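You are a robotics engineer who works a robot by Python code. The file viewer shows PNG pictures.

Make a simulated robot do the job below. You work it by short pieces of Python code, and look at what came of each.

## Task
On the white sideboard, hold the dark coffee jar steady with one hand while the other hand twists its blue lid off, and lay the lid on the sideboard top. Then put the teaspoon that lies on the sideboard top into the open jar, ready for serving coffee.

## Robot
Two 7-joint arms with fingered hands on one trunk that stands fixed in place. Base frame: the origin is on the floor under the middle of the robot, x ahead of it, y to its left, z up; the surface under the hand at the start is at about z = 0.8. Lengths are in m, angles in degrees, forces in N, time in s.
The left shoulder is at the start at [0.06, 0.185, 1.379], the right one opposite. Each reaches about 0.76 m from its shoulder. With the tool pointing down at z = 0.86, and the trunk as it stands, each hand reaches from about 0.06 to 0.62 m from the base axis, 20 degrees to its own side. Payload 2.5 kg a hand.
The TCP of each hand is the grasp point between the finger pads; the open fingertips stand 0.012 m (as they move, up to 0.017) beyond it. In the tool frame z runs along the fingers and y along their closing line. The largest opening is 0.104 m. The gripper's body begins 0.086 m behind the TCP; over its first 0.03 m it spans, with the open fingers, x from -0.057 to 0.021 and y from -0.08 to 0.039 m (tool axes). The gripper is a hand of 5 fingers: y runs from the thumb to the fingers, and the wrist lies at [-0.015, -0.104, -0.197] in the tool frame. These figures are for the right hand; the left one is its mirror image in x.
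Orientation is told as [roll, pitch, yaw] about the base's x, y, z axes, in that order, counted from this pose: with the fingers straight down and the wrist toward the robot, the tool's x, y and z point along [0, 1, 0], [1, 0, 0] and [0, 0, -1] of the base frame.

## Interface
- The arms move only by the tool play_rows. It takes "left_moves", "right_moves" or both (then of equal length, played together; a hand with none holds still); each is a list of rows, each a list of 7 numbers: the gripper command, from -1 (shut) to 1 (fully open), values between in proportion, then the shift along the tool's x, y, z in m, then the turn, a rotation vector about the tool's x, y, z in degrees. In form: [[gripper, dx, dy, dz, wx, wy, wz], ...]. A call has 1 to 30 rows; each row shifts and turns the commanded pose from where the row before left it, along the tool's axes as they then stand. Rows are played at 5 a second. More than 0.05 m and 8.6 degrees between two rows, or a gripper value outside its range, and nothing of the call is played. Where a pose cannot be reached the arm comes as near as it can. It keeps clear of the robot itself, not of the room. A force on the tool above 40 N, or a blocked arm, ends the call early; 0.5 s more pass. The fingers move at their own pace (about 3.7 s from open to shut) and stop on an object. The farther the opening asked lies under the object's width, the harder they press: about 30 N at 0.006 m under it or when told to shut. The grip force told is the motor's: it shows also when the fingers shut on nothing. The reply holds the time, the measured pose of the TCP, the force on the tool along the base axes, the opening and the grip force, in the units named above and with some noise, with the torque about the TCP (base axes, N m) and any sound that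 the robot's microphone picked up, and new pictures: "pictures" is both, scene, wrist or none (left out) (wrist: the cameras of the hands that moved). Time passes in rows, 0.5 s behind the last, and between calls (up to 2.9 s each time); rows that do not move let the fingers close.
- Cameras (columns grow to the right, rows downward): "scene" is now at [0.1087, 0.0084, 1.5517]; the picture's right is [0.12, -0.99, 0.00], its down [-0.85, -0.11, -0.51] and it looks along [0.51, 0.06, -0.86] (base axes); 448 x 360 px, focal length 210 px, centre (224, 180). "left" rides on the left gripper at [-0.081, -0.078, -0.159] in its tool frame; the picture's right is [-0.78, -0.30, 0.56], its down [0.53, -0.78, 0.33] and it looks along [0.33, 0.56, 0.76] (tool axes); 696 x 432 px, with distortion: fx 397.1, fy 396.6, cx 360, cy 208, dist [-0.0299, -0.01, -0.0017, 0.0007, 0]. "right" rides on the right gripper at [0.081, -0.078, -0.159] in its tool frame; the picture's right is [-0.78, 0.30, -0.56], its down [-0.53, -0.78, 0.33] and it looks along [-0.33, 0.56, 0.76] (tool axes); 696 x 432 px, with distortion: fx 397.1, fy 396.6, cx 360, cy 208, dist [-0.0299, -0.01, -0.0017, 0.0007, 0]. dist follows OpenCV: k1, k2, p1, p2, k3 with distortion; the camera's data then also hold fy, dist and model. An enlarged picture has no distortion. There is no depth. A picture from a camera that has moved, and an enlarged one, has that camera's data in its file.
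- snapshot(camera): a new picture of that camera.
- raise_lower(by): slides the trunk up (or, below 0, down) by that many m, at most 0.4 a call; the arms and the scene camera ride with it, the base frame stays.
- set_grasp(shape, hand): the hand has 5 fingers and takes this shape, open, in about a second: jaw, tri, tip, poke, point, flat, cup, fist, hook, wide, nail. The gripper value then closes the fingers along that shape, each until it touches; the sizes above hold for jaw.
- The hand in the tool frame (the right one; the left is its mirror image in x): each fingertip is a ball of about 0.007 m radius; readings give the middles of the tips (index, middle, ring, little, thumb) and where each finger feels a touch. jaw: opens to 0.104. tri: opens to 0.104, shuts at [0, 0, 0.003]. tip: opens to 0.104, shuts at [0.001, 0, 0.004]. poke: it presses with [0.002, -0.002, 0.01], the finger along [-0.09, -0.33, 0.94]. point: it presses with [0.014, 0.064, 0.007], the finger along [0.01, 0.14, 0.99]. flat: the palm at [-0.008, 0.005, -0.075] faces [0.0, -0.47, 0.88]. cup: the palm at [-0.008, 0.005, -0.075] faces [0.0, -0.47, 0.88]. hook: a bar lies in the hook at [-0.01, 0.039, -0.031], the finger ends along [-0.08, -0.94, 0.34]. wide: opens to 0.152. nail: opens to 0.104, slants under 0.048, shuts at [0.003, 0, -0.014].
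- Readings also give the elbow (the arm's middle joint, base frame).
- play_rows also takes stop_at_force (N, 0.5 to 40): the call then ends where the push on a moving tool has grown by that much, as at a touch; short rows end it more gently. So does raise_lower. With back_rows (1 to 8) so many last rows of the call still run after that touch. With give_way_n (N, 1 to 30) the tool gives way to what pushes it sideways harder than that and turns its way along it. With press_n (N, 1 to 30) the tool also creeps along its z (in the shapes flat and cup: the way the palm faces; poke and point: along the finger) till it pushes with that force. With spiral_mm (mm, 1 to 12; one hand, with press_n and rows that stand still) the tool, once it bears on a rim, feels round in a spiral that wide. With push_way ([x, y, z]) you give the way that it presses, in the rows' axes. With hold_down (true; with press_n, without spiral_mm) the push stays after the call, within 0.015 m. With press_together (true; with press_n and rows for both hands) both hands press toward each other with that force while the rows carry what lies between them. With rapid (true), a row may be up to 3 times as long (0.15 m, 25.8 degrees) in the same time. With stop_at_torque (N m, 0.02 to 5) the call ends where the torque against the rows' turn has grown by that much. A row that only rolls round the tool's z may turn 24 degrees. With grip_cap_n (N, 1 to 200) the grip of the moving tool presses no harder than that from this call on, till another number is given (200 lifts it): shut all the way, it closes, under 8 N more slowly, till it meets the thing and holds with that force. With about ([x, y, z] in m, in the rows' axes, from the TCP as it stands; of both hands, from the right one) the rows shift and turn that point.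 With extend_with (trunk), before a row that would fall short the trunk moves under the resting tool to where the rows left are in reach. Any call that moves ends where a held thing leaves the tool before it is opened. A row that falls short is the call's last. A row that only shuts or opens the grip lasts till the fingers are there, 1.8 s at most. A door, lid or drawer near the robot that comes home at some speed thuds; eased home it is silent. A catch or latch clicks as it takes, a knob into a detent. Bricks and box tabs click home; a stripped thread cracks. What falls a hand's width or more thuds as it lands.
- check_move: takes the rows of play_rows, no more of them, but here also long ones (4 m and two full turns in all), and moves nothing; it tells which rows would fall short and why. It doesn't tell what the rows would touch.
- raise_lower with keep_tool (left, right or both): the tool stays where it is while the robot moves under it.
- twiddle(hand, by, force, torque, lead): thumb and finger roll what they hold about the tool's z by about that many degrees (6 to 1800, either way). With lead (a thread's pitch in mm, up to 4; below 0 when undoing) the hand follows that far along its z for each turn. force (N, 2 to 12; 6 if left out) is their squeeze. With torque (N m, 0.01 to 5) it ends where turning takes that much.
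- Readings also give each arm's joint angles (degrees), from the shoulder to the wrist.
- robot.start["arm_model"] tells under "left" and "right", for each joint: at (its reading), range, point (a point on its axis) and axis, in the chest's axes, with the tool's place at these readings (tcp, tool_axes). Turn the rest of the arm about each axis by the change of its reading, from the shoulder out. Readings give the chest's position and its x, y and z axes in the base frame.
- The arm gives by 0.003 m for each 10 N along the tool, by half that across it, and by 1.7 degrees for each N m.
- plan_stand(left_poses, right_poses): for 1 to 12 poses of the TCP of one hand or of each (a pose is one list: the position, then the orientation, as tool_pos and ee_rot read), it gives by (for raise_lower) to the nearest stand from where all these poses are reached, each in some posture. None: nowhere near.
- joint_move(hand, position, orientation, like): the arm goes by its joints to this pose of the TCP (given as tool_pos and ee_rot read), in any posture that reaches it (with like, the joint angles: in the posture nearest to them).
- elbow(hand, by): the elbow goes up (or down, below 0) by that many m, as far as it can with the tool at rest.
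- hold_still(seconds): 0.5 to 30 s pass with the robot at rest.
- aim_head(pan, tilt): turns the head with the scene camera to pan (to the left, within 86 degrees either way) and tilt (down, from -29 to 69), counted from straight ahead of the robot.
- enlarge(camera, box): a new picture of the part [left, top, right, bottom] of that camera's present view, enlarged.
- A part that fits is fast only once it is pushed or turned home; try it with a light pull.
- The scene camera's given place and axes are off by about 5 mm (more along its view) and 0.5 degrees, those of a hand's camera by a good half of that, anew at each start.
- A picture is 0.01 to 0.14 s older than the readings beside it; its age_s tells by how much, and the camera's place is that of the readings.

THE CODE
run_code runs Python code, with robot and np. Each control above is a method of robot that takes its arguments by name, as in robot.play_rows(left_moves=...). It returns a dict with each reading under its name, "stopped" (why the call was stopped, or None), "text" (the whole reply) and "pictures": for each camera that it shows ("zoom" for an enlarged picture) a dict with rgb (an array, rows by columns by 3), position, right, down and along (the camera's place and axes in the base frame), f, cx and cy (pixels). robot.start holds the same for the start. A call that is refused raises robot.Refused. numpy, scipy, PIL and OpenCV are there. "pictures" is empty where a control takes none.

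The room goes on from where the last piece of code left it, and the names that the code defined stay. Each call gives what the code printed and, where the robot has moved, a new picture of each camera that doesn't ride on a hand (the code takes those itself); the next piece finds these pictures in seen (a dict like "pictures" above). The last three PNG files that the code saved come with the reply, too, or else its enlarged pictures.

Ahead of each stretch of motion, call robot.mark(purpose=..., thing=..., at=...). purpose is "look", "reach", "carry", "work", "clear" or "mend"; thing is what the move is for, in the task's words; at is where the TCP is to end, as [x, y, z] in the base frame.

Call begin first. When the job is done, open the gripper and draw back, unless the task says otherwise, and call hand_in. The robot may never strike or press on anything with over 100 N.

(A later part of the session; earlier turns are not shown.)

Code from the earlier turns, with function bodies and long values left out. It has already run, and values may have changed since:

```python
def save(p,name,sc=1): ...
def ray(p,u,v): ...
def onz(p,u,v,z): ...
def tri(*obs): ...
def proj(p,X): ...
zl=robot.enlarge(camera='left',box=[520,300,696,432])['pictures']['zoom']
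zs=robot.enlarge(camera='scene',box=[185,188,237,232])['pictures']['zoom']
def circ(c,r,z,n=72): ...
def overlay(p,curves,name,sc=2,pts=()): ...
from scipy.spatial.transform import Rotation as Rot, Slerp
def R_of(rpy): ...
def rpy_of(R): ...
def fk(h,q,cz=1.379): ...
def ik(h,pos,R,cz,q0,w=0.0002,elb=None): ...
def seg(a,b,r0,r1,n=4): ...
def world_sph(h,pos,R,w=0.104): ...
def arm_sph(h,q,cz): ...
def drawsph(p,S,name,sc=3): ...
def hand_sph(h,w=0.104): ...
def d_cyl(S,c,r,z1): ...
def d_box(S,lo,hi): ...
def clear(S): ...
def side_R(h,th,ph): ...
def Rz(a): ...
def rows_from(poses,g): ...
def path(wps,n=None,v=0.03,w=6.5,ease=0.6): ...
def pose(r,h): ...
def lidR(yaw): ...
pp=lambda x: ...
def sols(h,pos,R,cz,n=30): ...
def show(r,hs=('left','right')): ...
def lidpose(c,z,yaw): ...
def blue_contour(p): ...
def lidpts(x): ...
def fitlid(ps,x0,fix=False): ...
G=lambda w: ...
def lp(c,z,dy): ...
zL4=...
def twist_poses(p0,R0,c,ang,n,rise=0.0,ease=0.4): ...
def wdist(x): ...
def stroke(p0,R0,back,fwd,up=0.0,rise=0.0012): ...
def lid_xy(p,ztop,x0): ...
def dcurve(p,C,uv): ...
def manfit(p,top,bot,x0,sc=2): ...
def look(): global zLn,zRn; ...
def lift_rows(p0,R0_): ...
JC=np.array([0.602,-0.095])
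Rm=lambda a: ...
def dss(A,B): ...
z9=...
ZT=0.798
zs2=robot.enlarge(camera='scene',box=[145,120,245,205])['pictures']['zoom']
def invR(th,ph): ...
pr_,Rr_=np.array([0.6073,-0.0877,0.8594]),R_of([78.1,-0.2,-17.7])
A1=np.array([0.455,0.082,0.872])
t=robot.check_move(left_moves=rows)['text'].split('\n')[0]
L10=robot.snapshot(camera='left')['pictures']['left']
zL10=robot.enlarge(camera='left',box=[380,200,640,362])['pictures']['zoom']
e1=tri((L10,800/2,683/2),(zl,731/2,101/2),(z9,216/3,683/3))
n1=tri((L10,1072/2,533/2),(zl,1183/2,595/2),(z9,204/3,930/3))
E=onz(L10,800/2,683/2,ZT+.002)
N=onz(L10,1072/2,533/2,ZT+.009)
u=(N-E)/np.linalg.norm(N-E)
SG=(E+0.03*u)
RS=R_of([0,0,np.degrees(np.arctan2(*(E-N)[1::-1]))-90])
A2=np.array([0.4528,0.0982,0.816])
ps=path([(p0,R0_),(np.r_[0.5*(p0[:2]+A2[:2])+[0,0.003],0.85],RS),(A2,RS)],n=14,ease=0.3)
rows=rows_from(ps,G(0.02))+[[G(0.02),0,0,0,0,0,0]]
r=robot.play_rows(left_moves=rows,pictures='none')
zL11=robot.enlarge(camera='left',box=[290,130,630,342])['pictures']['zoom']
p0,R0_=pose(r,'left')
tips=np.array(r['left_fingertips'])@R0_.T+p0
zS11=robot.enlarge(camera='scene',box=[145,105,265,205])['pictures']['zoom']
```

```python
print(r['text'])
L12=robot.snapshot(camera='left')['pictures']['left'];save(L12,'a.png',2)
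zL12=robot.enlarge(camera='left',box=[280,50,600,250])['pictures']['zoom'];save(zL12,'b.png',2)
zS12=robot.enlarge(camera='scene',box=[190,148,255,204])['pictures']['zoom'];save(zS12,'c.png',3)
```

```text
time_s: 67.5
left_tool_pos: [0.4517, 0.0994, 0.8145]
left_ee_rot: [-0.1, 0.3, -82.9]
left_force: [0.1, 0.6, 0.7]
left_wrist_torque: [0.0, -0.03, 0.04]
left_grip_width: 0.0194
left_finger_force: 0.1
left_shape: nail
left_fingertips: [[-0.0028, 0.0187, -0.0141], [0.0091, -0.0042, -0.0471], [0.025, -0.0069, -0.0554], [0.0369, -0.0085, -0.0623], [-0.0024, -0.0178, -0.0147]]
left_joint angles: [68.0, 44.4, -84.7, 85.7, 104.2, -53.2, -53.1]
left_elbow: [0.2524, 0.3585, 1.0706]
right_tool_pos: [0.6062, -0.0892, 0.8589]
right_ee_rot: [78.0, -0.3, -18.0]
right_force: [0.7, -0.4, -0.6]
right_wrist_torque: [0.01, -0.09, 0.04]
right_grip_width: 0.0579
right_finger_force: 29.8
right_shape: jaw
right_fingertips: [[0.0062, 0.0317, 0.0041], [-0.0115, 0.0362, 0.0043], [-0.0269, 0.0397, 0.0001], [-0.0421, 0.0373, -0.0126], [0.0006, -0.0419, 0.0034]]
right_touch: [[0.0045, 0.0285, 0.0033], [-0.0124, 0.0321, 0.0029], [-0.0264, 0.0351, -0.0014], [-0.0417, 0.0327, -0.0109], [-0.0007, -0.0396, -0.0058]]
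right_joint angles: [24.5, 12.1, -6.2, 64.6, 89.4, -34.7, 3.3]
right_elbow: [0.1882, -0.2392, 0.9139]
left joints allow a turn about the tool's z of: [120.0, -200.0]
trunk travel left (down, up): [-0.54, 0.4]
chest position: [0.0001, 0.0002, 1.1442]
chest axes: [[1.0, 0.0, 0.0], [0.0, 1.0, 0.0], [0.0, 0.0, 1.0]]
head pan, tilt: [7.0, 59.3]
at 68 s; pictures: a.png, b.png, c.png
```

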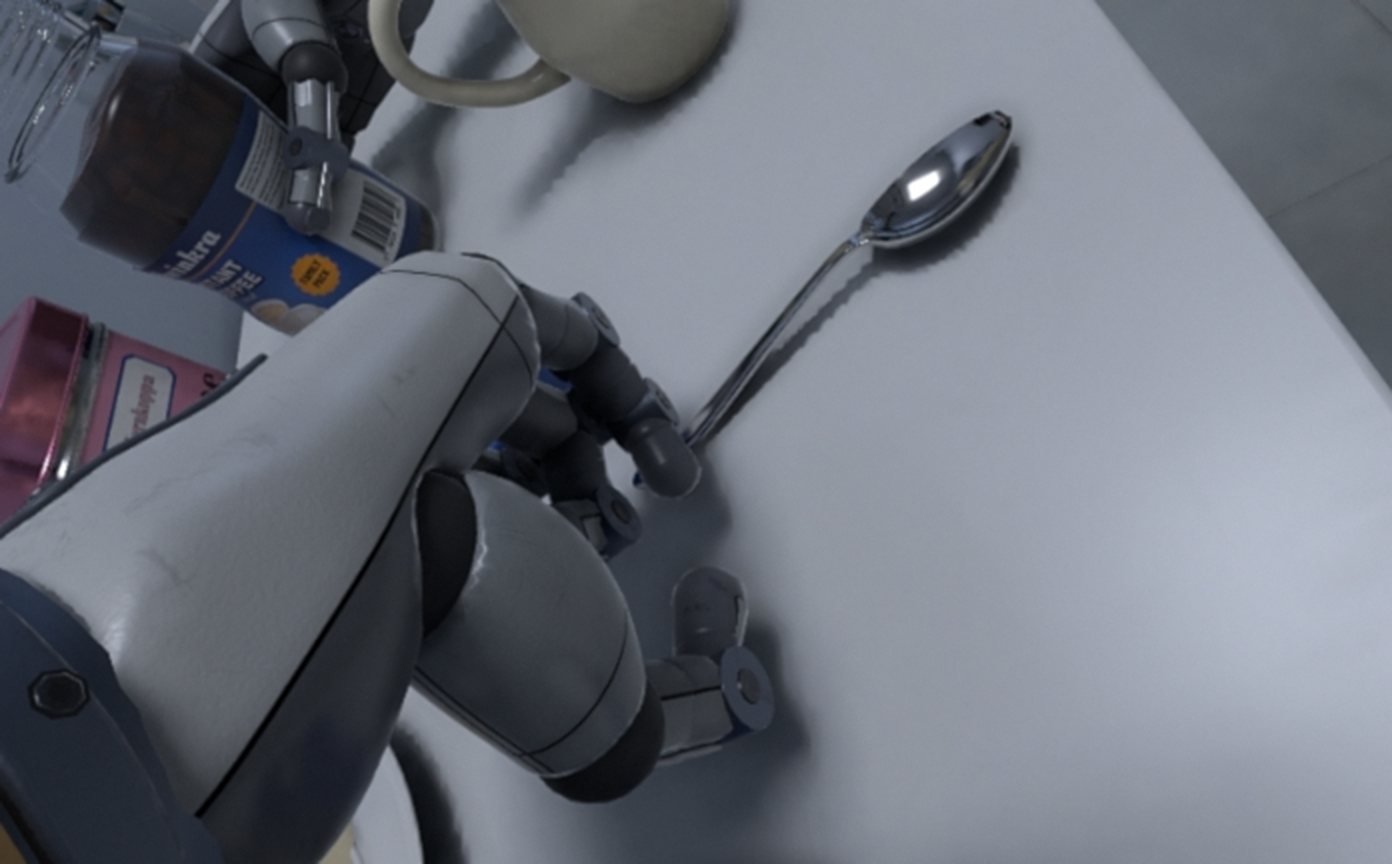

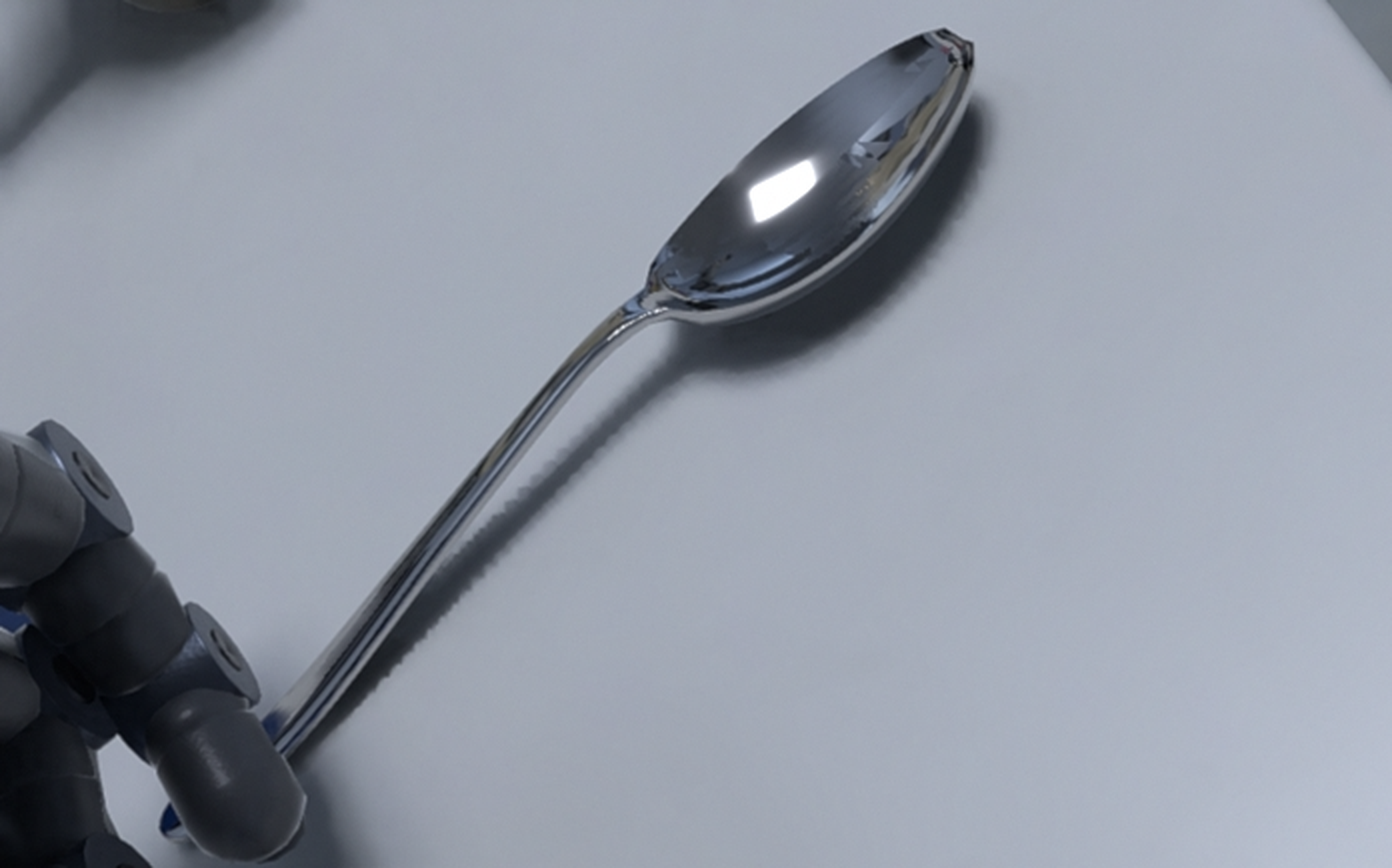

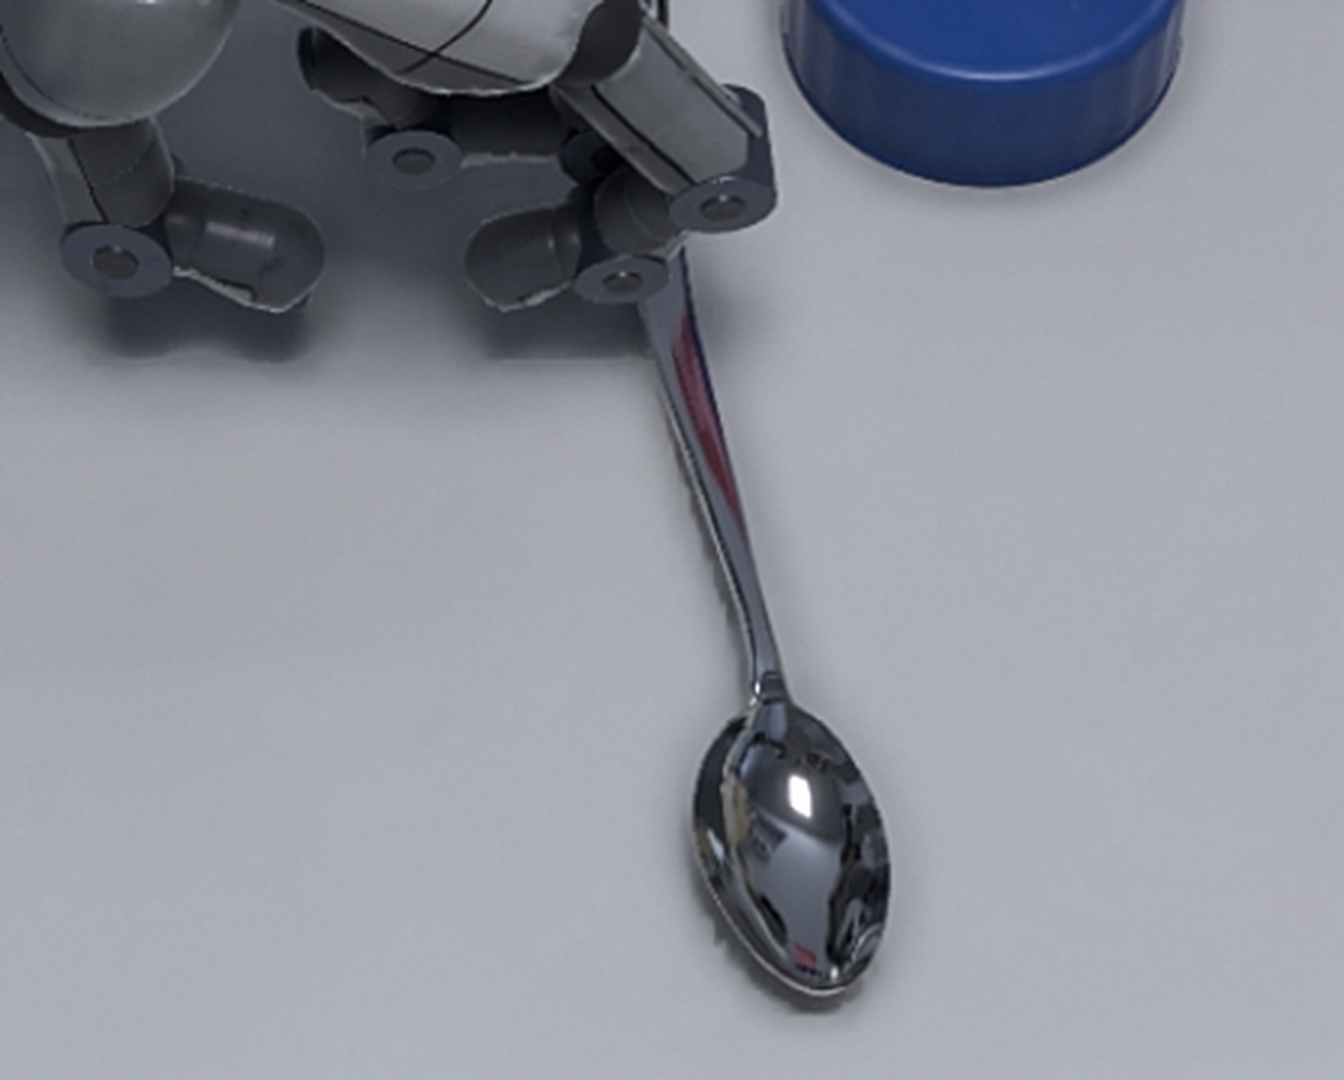

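```python
N,e=tri((zS12,768/3,690/3),(zL12,650/2,298/2));print('neck',N,e)
B,e=tri((zS12,828/3,993/3),(zL12,960/2,36/2));print('bowl tip',B,e)
E=onz(zL12,166/2,830/2,0.80);print('end',E)
Tt,e=tri((zS11,640/3,606/3),(zL11,263/2,680/2));print('thumb',Tt,e,R0_.T@(Tt-p0))
Ti,e=tri((zS11,772/3,607/3),(zL11,188/2,432/2));print('index',Ti,e,R0_.T@(Ti-p0))
hl=np.array([(270,738),(330,665),(400,575),(470,490),(540,410),(590,350)])/2
from scipy.optimize import minimize_scalar
for uv in((662,280),(684,370),(708,460),(738,560)):
    g=lambda t:tri((zS12,uv[0]/3,uv[1]/3),(zL12,t,np.interp(t,hl[:,0],hl[:,1])))
    ts=np.linspace(hl[0,0],hl[-1,0],200);t=ts[np.argmin([g(t)[1][0] for t in ts])];print(uv,g(t))
print('lid bottom scene',onz(zS12,990/3,185/3,ZT))
```

```text
neck [0.3914 0.0337 0.818 ] [0.0002, 0.0002]
bowl tip [0.3484 0.02   0.8129] [0.0008, 0.0008]
end [0.4854 0.0569 0.8   ]
thumb [0.4459 0.1125 0.8354] [0.0002, 0.0002] [-0.0042 -0.0138 -0.0209]
index [0.4518 0.0788 0.8319] [0.0001, 0.0001] [-0.0024  0.0204 -0.0175]
(662, 280) (array([0.4608, 0.0585, 0.8126]), [0.0024, 0.0024])
(684, 370) (array([0.4493, 0.0531, 0.8104]), [0.0001, 0.0001])
(708, 460) (array([0.4307, 0.0472, 0.8148]), [0.0, 0.0])
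(738, 560) (array([0.413 , 0.0406, 0.8168]), [0.0, 0.0])
lid bottom scene [0.4988 0.0103 0.798 ]
at 68 s; pictures: none, as the robot has not moved
```

```python
RS=R_of([0,0,-71.6]);A3=np.array([0.450,0.0563,0.807])
ps=path([(p0,R0_),(np.array([0.4505,0.066,0.816]),R_of([0,0,-74])),(A3,RS)],n=6)
robot.mark(purpose='mend',thing='teaspoon',at=[0.450,0.0563,0.793])
r=robot.play_rows(left_moves=rows_from(ps,G(0.02)),pictures='none');show(r,['left']);print(r['left_fingertips'])
p0,R0_=pose(r,'left');tips=np.array(r['left_fingertips'])@R0_.T+p0
zL13=robot.enlarge(camera='left',box=[260,130,600,342])['pictures']['zoom']
ln=np.array([[0.03,0,0],[-0.1,0,0]])@R0_.T+p0;ln[:,2]=0.806
overlay(zL13,[ln],'a.png',2,[tips[0],tips[4]])
zS13=robot.enlarge(camera='scene',box=[185,132,265,202])['pictures']['zoom'];overlay(zS13,[ln],'b.png',3,[tips[0],tips[4]])
```

```text
t 69.2 stopped None chest [0.0001, 0.0002, 1.1446]
left [0.4497, 0.056, 0.8068] [0.2, -0.1, -71.5] F [0.0, 0.3, 0.3] T [0.02, -0.05, -0.02] w 0.0194 gf 0.1 
   q [69.7, 41.5, -90.6, 92.1, 90.7, -42.2, -27.9] elb [0.2601, 0.3505, 1.069]
  > right_touch: [[0.0047, 0.0282, 0.0028], [-0.0114, 0.0325, 0.0033], [-0.0267, 0.0356, -0.0004], [-0.042, 0.0322, -0.0118], [-0.0012, -0.0393, -0.0061]]
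  > left joints allow a turn about the tool's z of: [100.0, -190.0]
[[-0.0028, 0.0187, -0.0141], [0.0091, -0.0042, -0.0471], [0.025, -0.0069, -0.0554], [0.0369, -0.0085, -0.0623], [-0.0024, -0.0178, -0.0147]]
at 69 s; pictures: scene, a.png, b.png
```

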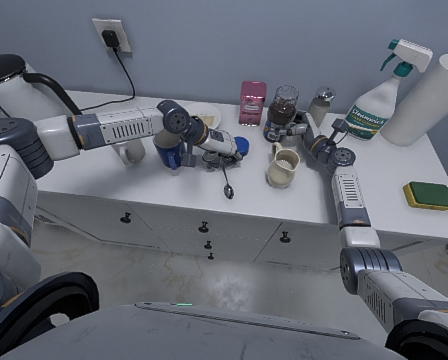

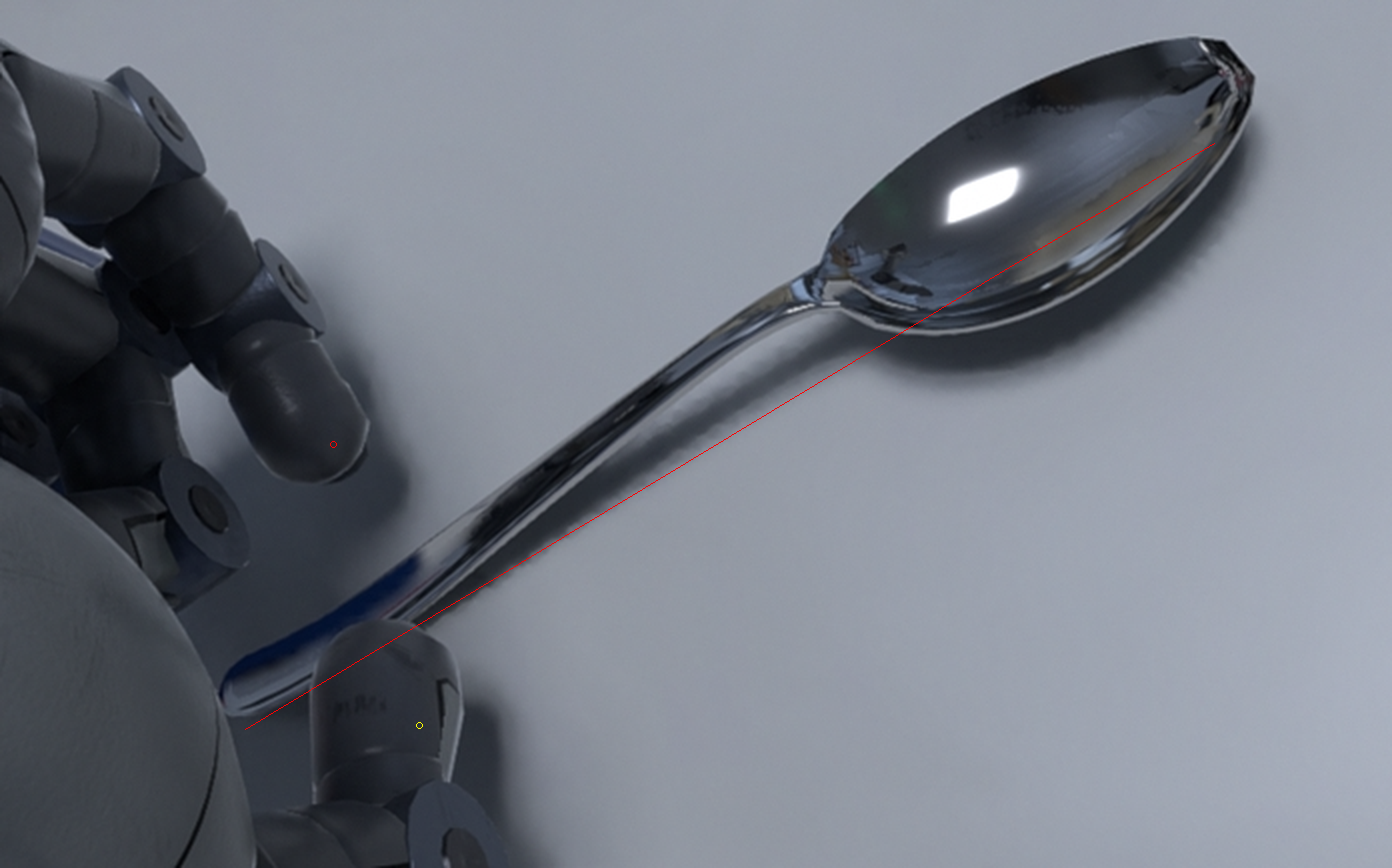

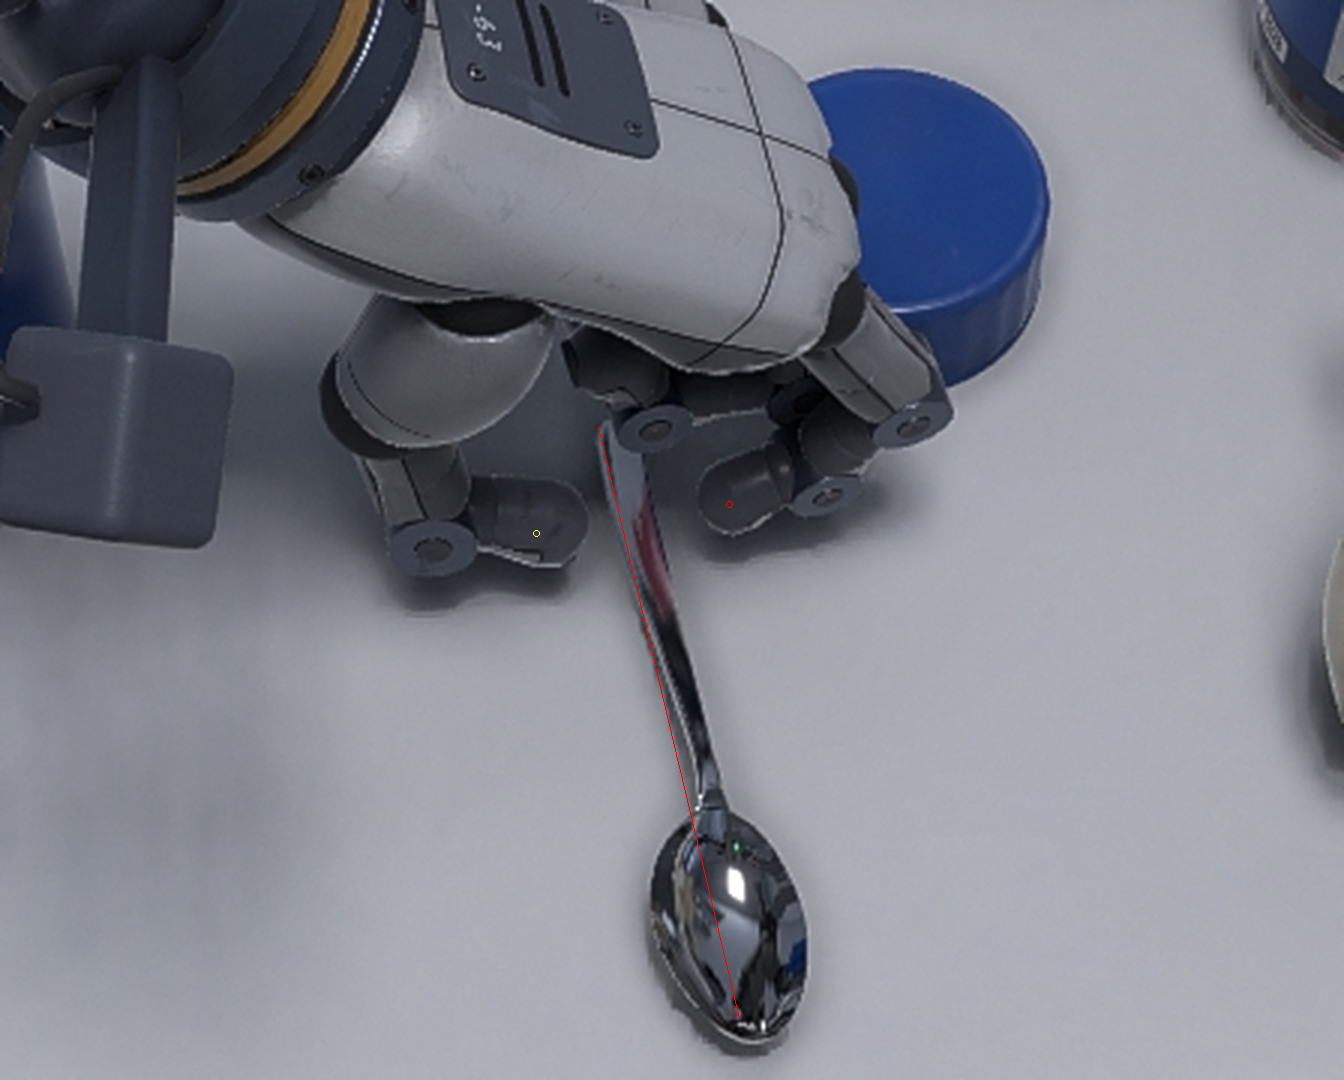

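```python
robot.mark(purpose='reach',thing='teaspoon',at=[0.450,0.0563,0.793])
r=robot.play_rows(left_moves=[[G(0.02),0,0,0,0,0,0]]*7,press_n=3,pictures='none');show(r,['left'])
if r['left_force'][2]>1.2 and r['left_tool_pos'][2]<0.80:
    r=robot.play_rows(left_moves=[[-1,0,0,0,0,0,0]]*4,press_n=3,grip_cap_n=6,pictures='none');show(r,['left']);print(r['left_fingertips'])
zL14=robot.enlarge(camera='left',box=[260,110,600,322])['pictures']['zoom'];save(zL14,'a.png',2)
zS14=robot.enlarge(camera='scene',box=[185,132,265,202])['pictures']['zoom'];save(zS14,'b.png',3)
```

```text
t 70.8 stopped None chest [0.0001, 0.0002, 1.1446]
left [0.4492, 0.0568, 0.7992] [0.2, -0.1, -71.6] F [-0.2, -0.1, -0.3] T [0.0, -0.01, 0.02] w 0.0194 gf 0.2 
   q [68.6, 41.0, -90.7, 91.1, 90.5, -41.4, -28.8] elb [0.2605, 0.3474, 1.0664]
  > left_mean force: [-0.11, -0.19, -0.03]
  > right_mean force: [0.64, 0.11, 0.17]
  > right_touch: [[0.0054, 0.028, 0.0031], [-0.0123, 0.0325, 0.0026], [-0.0282, 0.0349, -0.0007], [-0.0414, 0.0317, -0.0121], [-0.001, -0.0389, -0.0065]]
  > left joints allow a turn about the tool's z of: [100.0, -200.0]
at 71 s; pictures: scene, a.png, b.png
```

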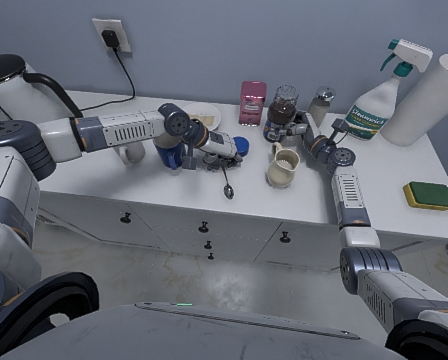

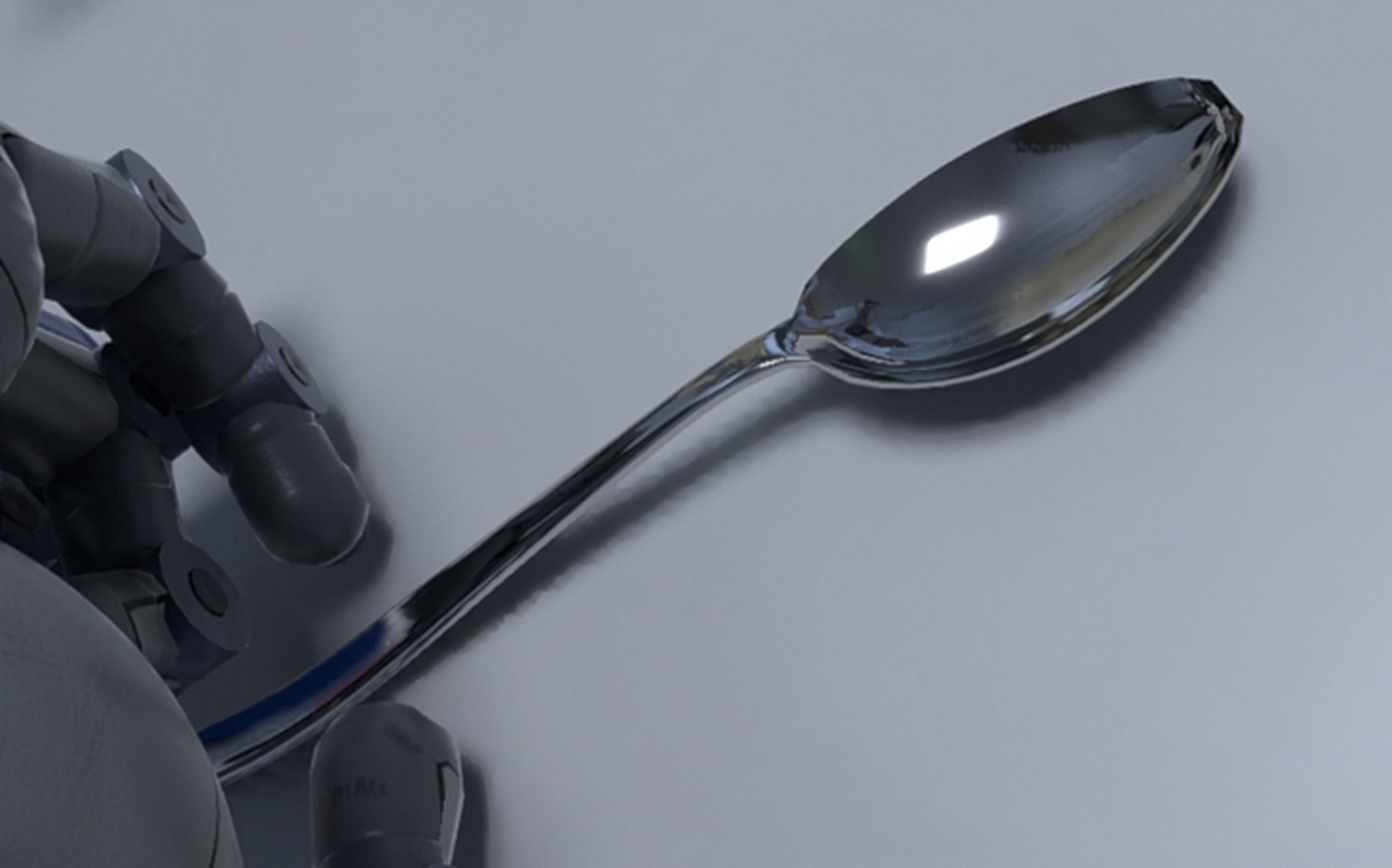

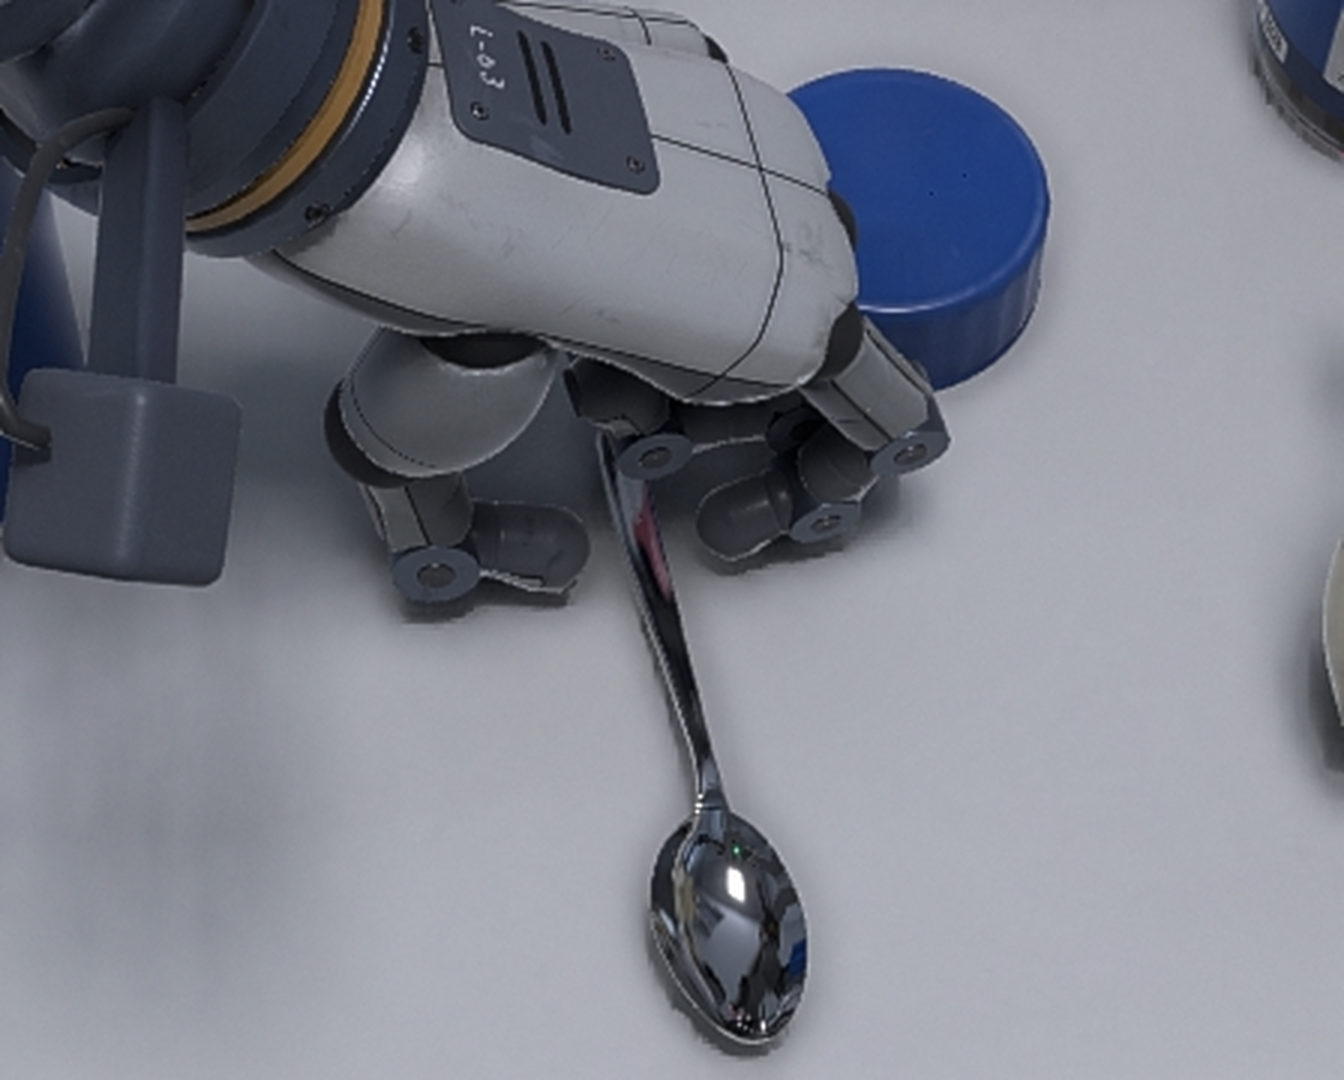

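```python
r=robot.play_rows(left_moves=[[G(0.02),0,0,0.0015,0,0,0]]*2+[[G(0.02),0,0,0,0,0,0]]*5,press_n=3,pictures='none');show(r,['left'])
if r['left_force'][2]>1.2:
    r=robot.play_rows(left_moves=[[-1,0,0,0,0,0,0]]*4,press_n=3,grip_cap_n=6,pictures='none');show(r,['left']);print(r['left_fingertips'])
zL14=robot.enlarge(camera='left',box=[260,110,600,322])['pictures']['zoom'];save(zL14,'a.png',2)
zS14=robot.enlarge(camera='scene',box=[185,132,265,202])['pictures']['zoom'];save(zS14,'b.png',3)
```

```text
t 72.7 stopped None chest [0.0, 0.0001, 1.1446]
left [0.4498, 0.056, 0.7934] [0.2, -0.4, -71.5] F [0.1, -0.1, 3.4] T [-0.01, -0.01, 0.01] w 0.0206 gf 0.1 
   q [67.7, 40.7, -90.6, 90.3, 90.6, -40.7, -29.7] elb [0.2619, 0.3434, 1.0623]
  > left_mean force: [-0.15, -0.77, 2.38]
  > left_touch: [[-0.0059, 0.0129, -0.0061], -, -, -, -]
  > right_mean force: [1.25, 0.12, -0.23]
  > right_touch: [[0.0051, 0.028, 0.0027], [-0.0115, 0.032, 0.0034], [-0.0285, 0.0352, -0.0011], [-0.0416, 0.0316, -0.0125], [-0.0015, -0.0385, -0.006]]
  > left joints allow a turn about the tool's z of: [90.0, -210.0]
t 74.7 stopped None chest [-0.0001, 0.0001, 1.1446]
left [0.45, 0.056, 0.7932] [0.2, -0.4, -71.5] F [0.0, -0.6, 3.2] T [0.0, 0.0, -0.03] w 0.0043 gf 4.8 
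   q [67.7, 40.7, -90.6, 90.1, 90.6, -40.8, -29.8] elb [0.2619, 0.3434, 1.0623]
  > left_mean force: [0.41, -0.46, 2.83]
  > left_touch: [[-0.004, 0.0045, -0.0088], -, -, -, [-0.0029, -0.0057, -0.0132]]
  > right_mean force: [1.29, 0.07, 0.42]
  > right_touch: [[0.005, 0.0278, 0.0028], [-0.0124, 0.031, 0.0023], [-0.0279, 0.0351, -0.0021], [-0.0429, 0.032, -0.012], [-0.0009, -0.0385, -0.0063]]
  > left joints allow a turn about the tool's z of: [90.0, -210.0]
[[-0.0039, 0.0069, -0.0137], [0.0093, -0.0044, -0.0547], [0.0253, -0.0067, -0.0608], [0.0356, -0.0069, -0.067], [-0.0025, -0.0125, -0.0153]]
at 75 s; pictures: scene, a.png, b.png
```

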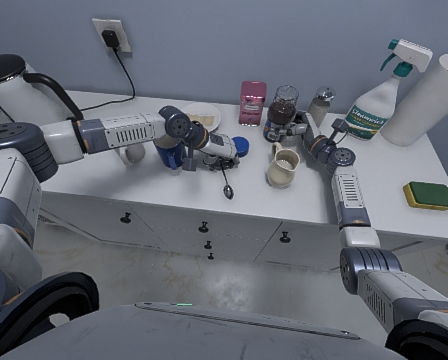

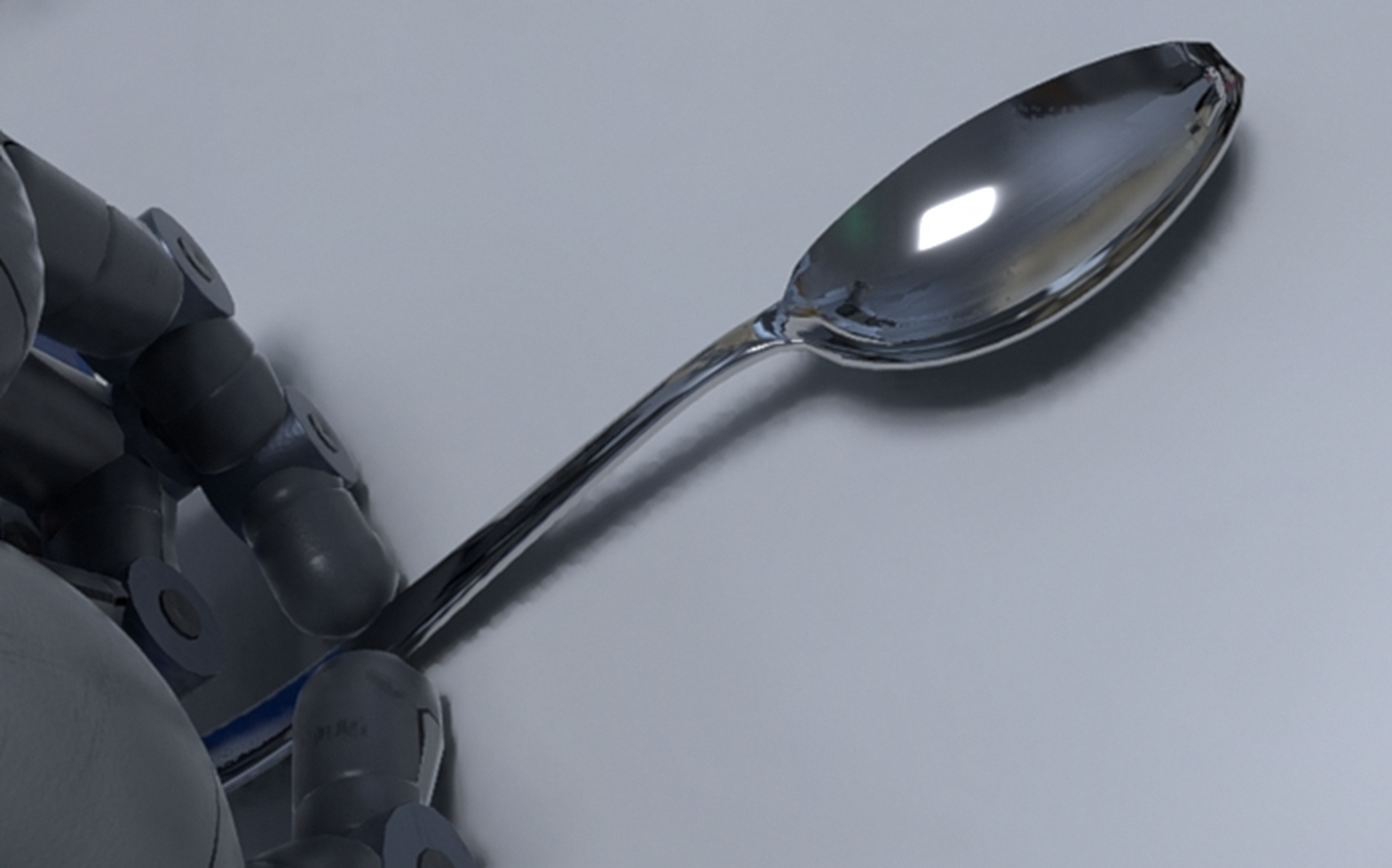

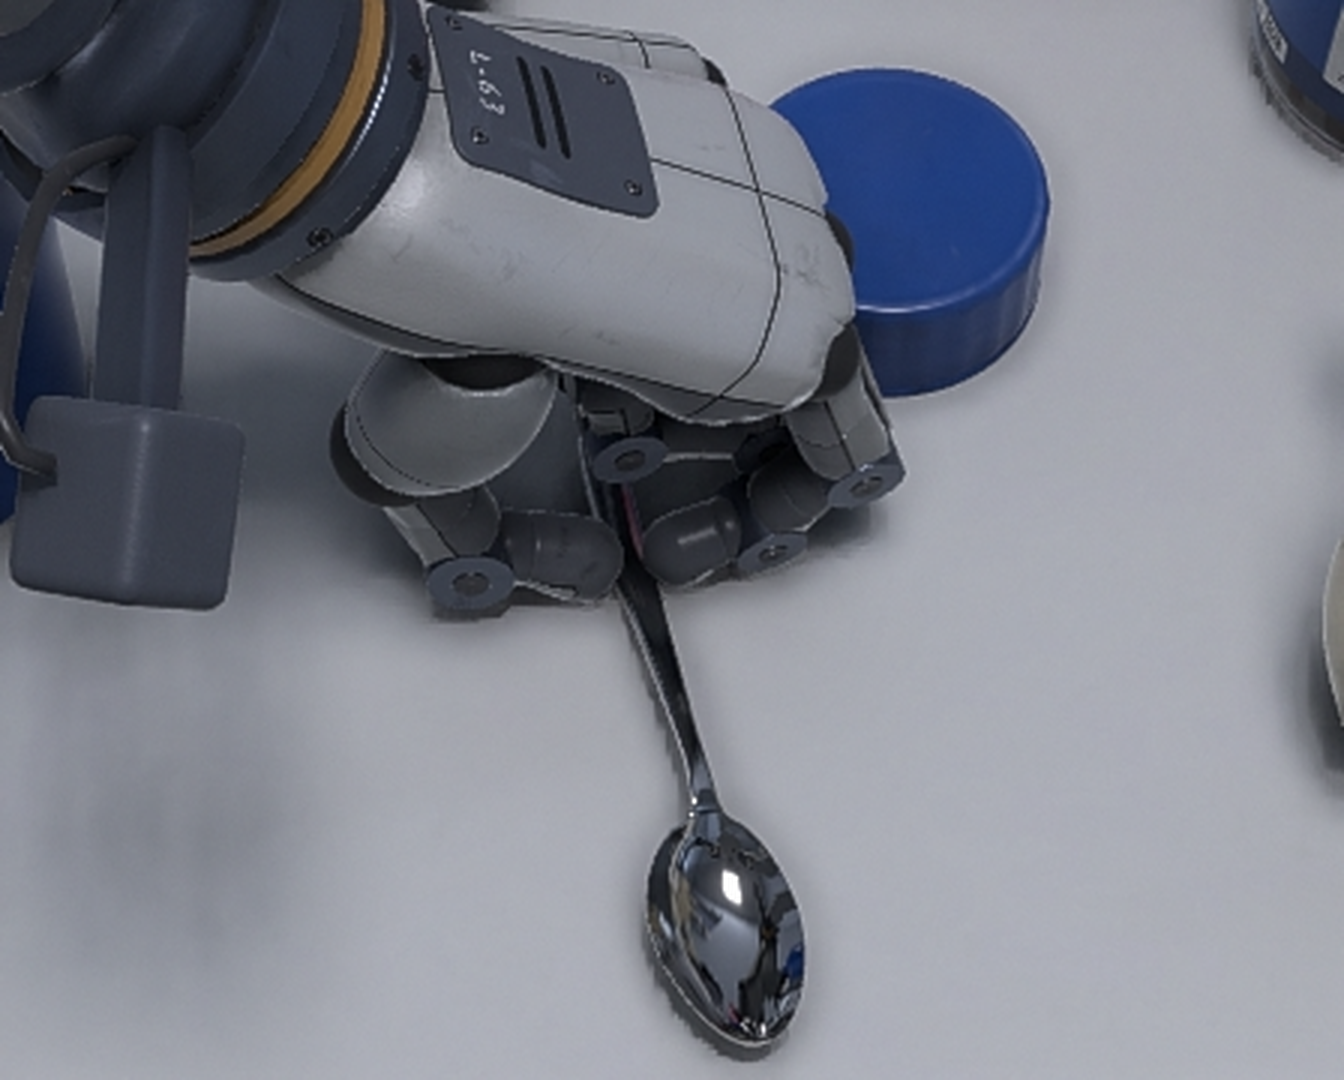

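```python
robot.mark(purpose='carry',thing='teaspoon',at=[0.61,-0.10,1.09])
r=robot.play_rows(left_moves=[[-1,0,0,-d,0,0,0] for d in (0.001,0.003,0.006,0.008,0.008,0.008,0.006)],grip_cap_n=10,pictures='none');show(r,['left']);print(r['left_fingertips'])
zL15=robot.enlarge(camera='left',box=[260,110,600,322])['pictures']['zoom'];save(zL15,'a.png',2)
zS15=robot.enlarge(camera='scene',box=[185,125,265,195])['pictures']['zoom'];save(zS15,'b.png',3)
zJ15=robot.enlarge(camera='scene',box=[250,78,322,146])['pictures']['zoom'];overlay(zJ15,[circ(JC,.029,.961),circ(JC,.039,.80)],'c.png',3)
```

```text
t 76.4 stopped None chest [0.0001, 0.0002, 1.1446]
left [0.4489, 0.0566, 0.8328] [0.2, -0.4, -71.4] F [0.1, 0.9, 1.0] T [0.0, -0.03, 0.03] w 0.0014 gf 5.1 
   q [71.7, 42.9, -88.7, 94.7, 91.0, -45.3, -26.1] elb [0.2637, 0.3534, 1.0806]
  > left_touch: [[-0.003, 0.0014, -0.0074], -, -, -, [-0.0019, -0.0047, -0.013]]
  > right_touch: [[0.0052, 0.0282, 0.0037], [-0.012, 0.0308, 0.0024], [-0.0288, 0.0354, -0.001], [-0.042, 0.0328, -0.012], [-0.0006, -0.0387, -0.0064]]
  > left joints allow a turn about the tool's z of: [140.0, -190.0]
[[-0.0037, 0.0055, -0.0125], [0.0091, -0.0045, -0.0537], [0.0252, -0.0059, -0.0606], [0.0356, -0.0069, -0.067], [-0.0022, -0.0103, -0.015]]
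at 76 s; pictures: scene, a.png, b.png, c.png
```

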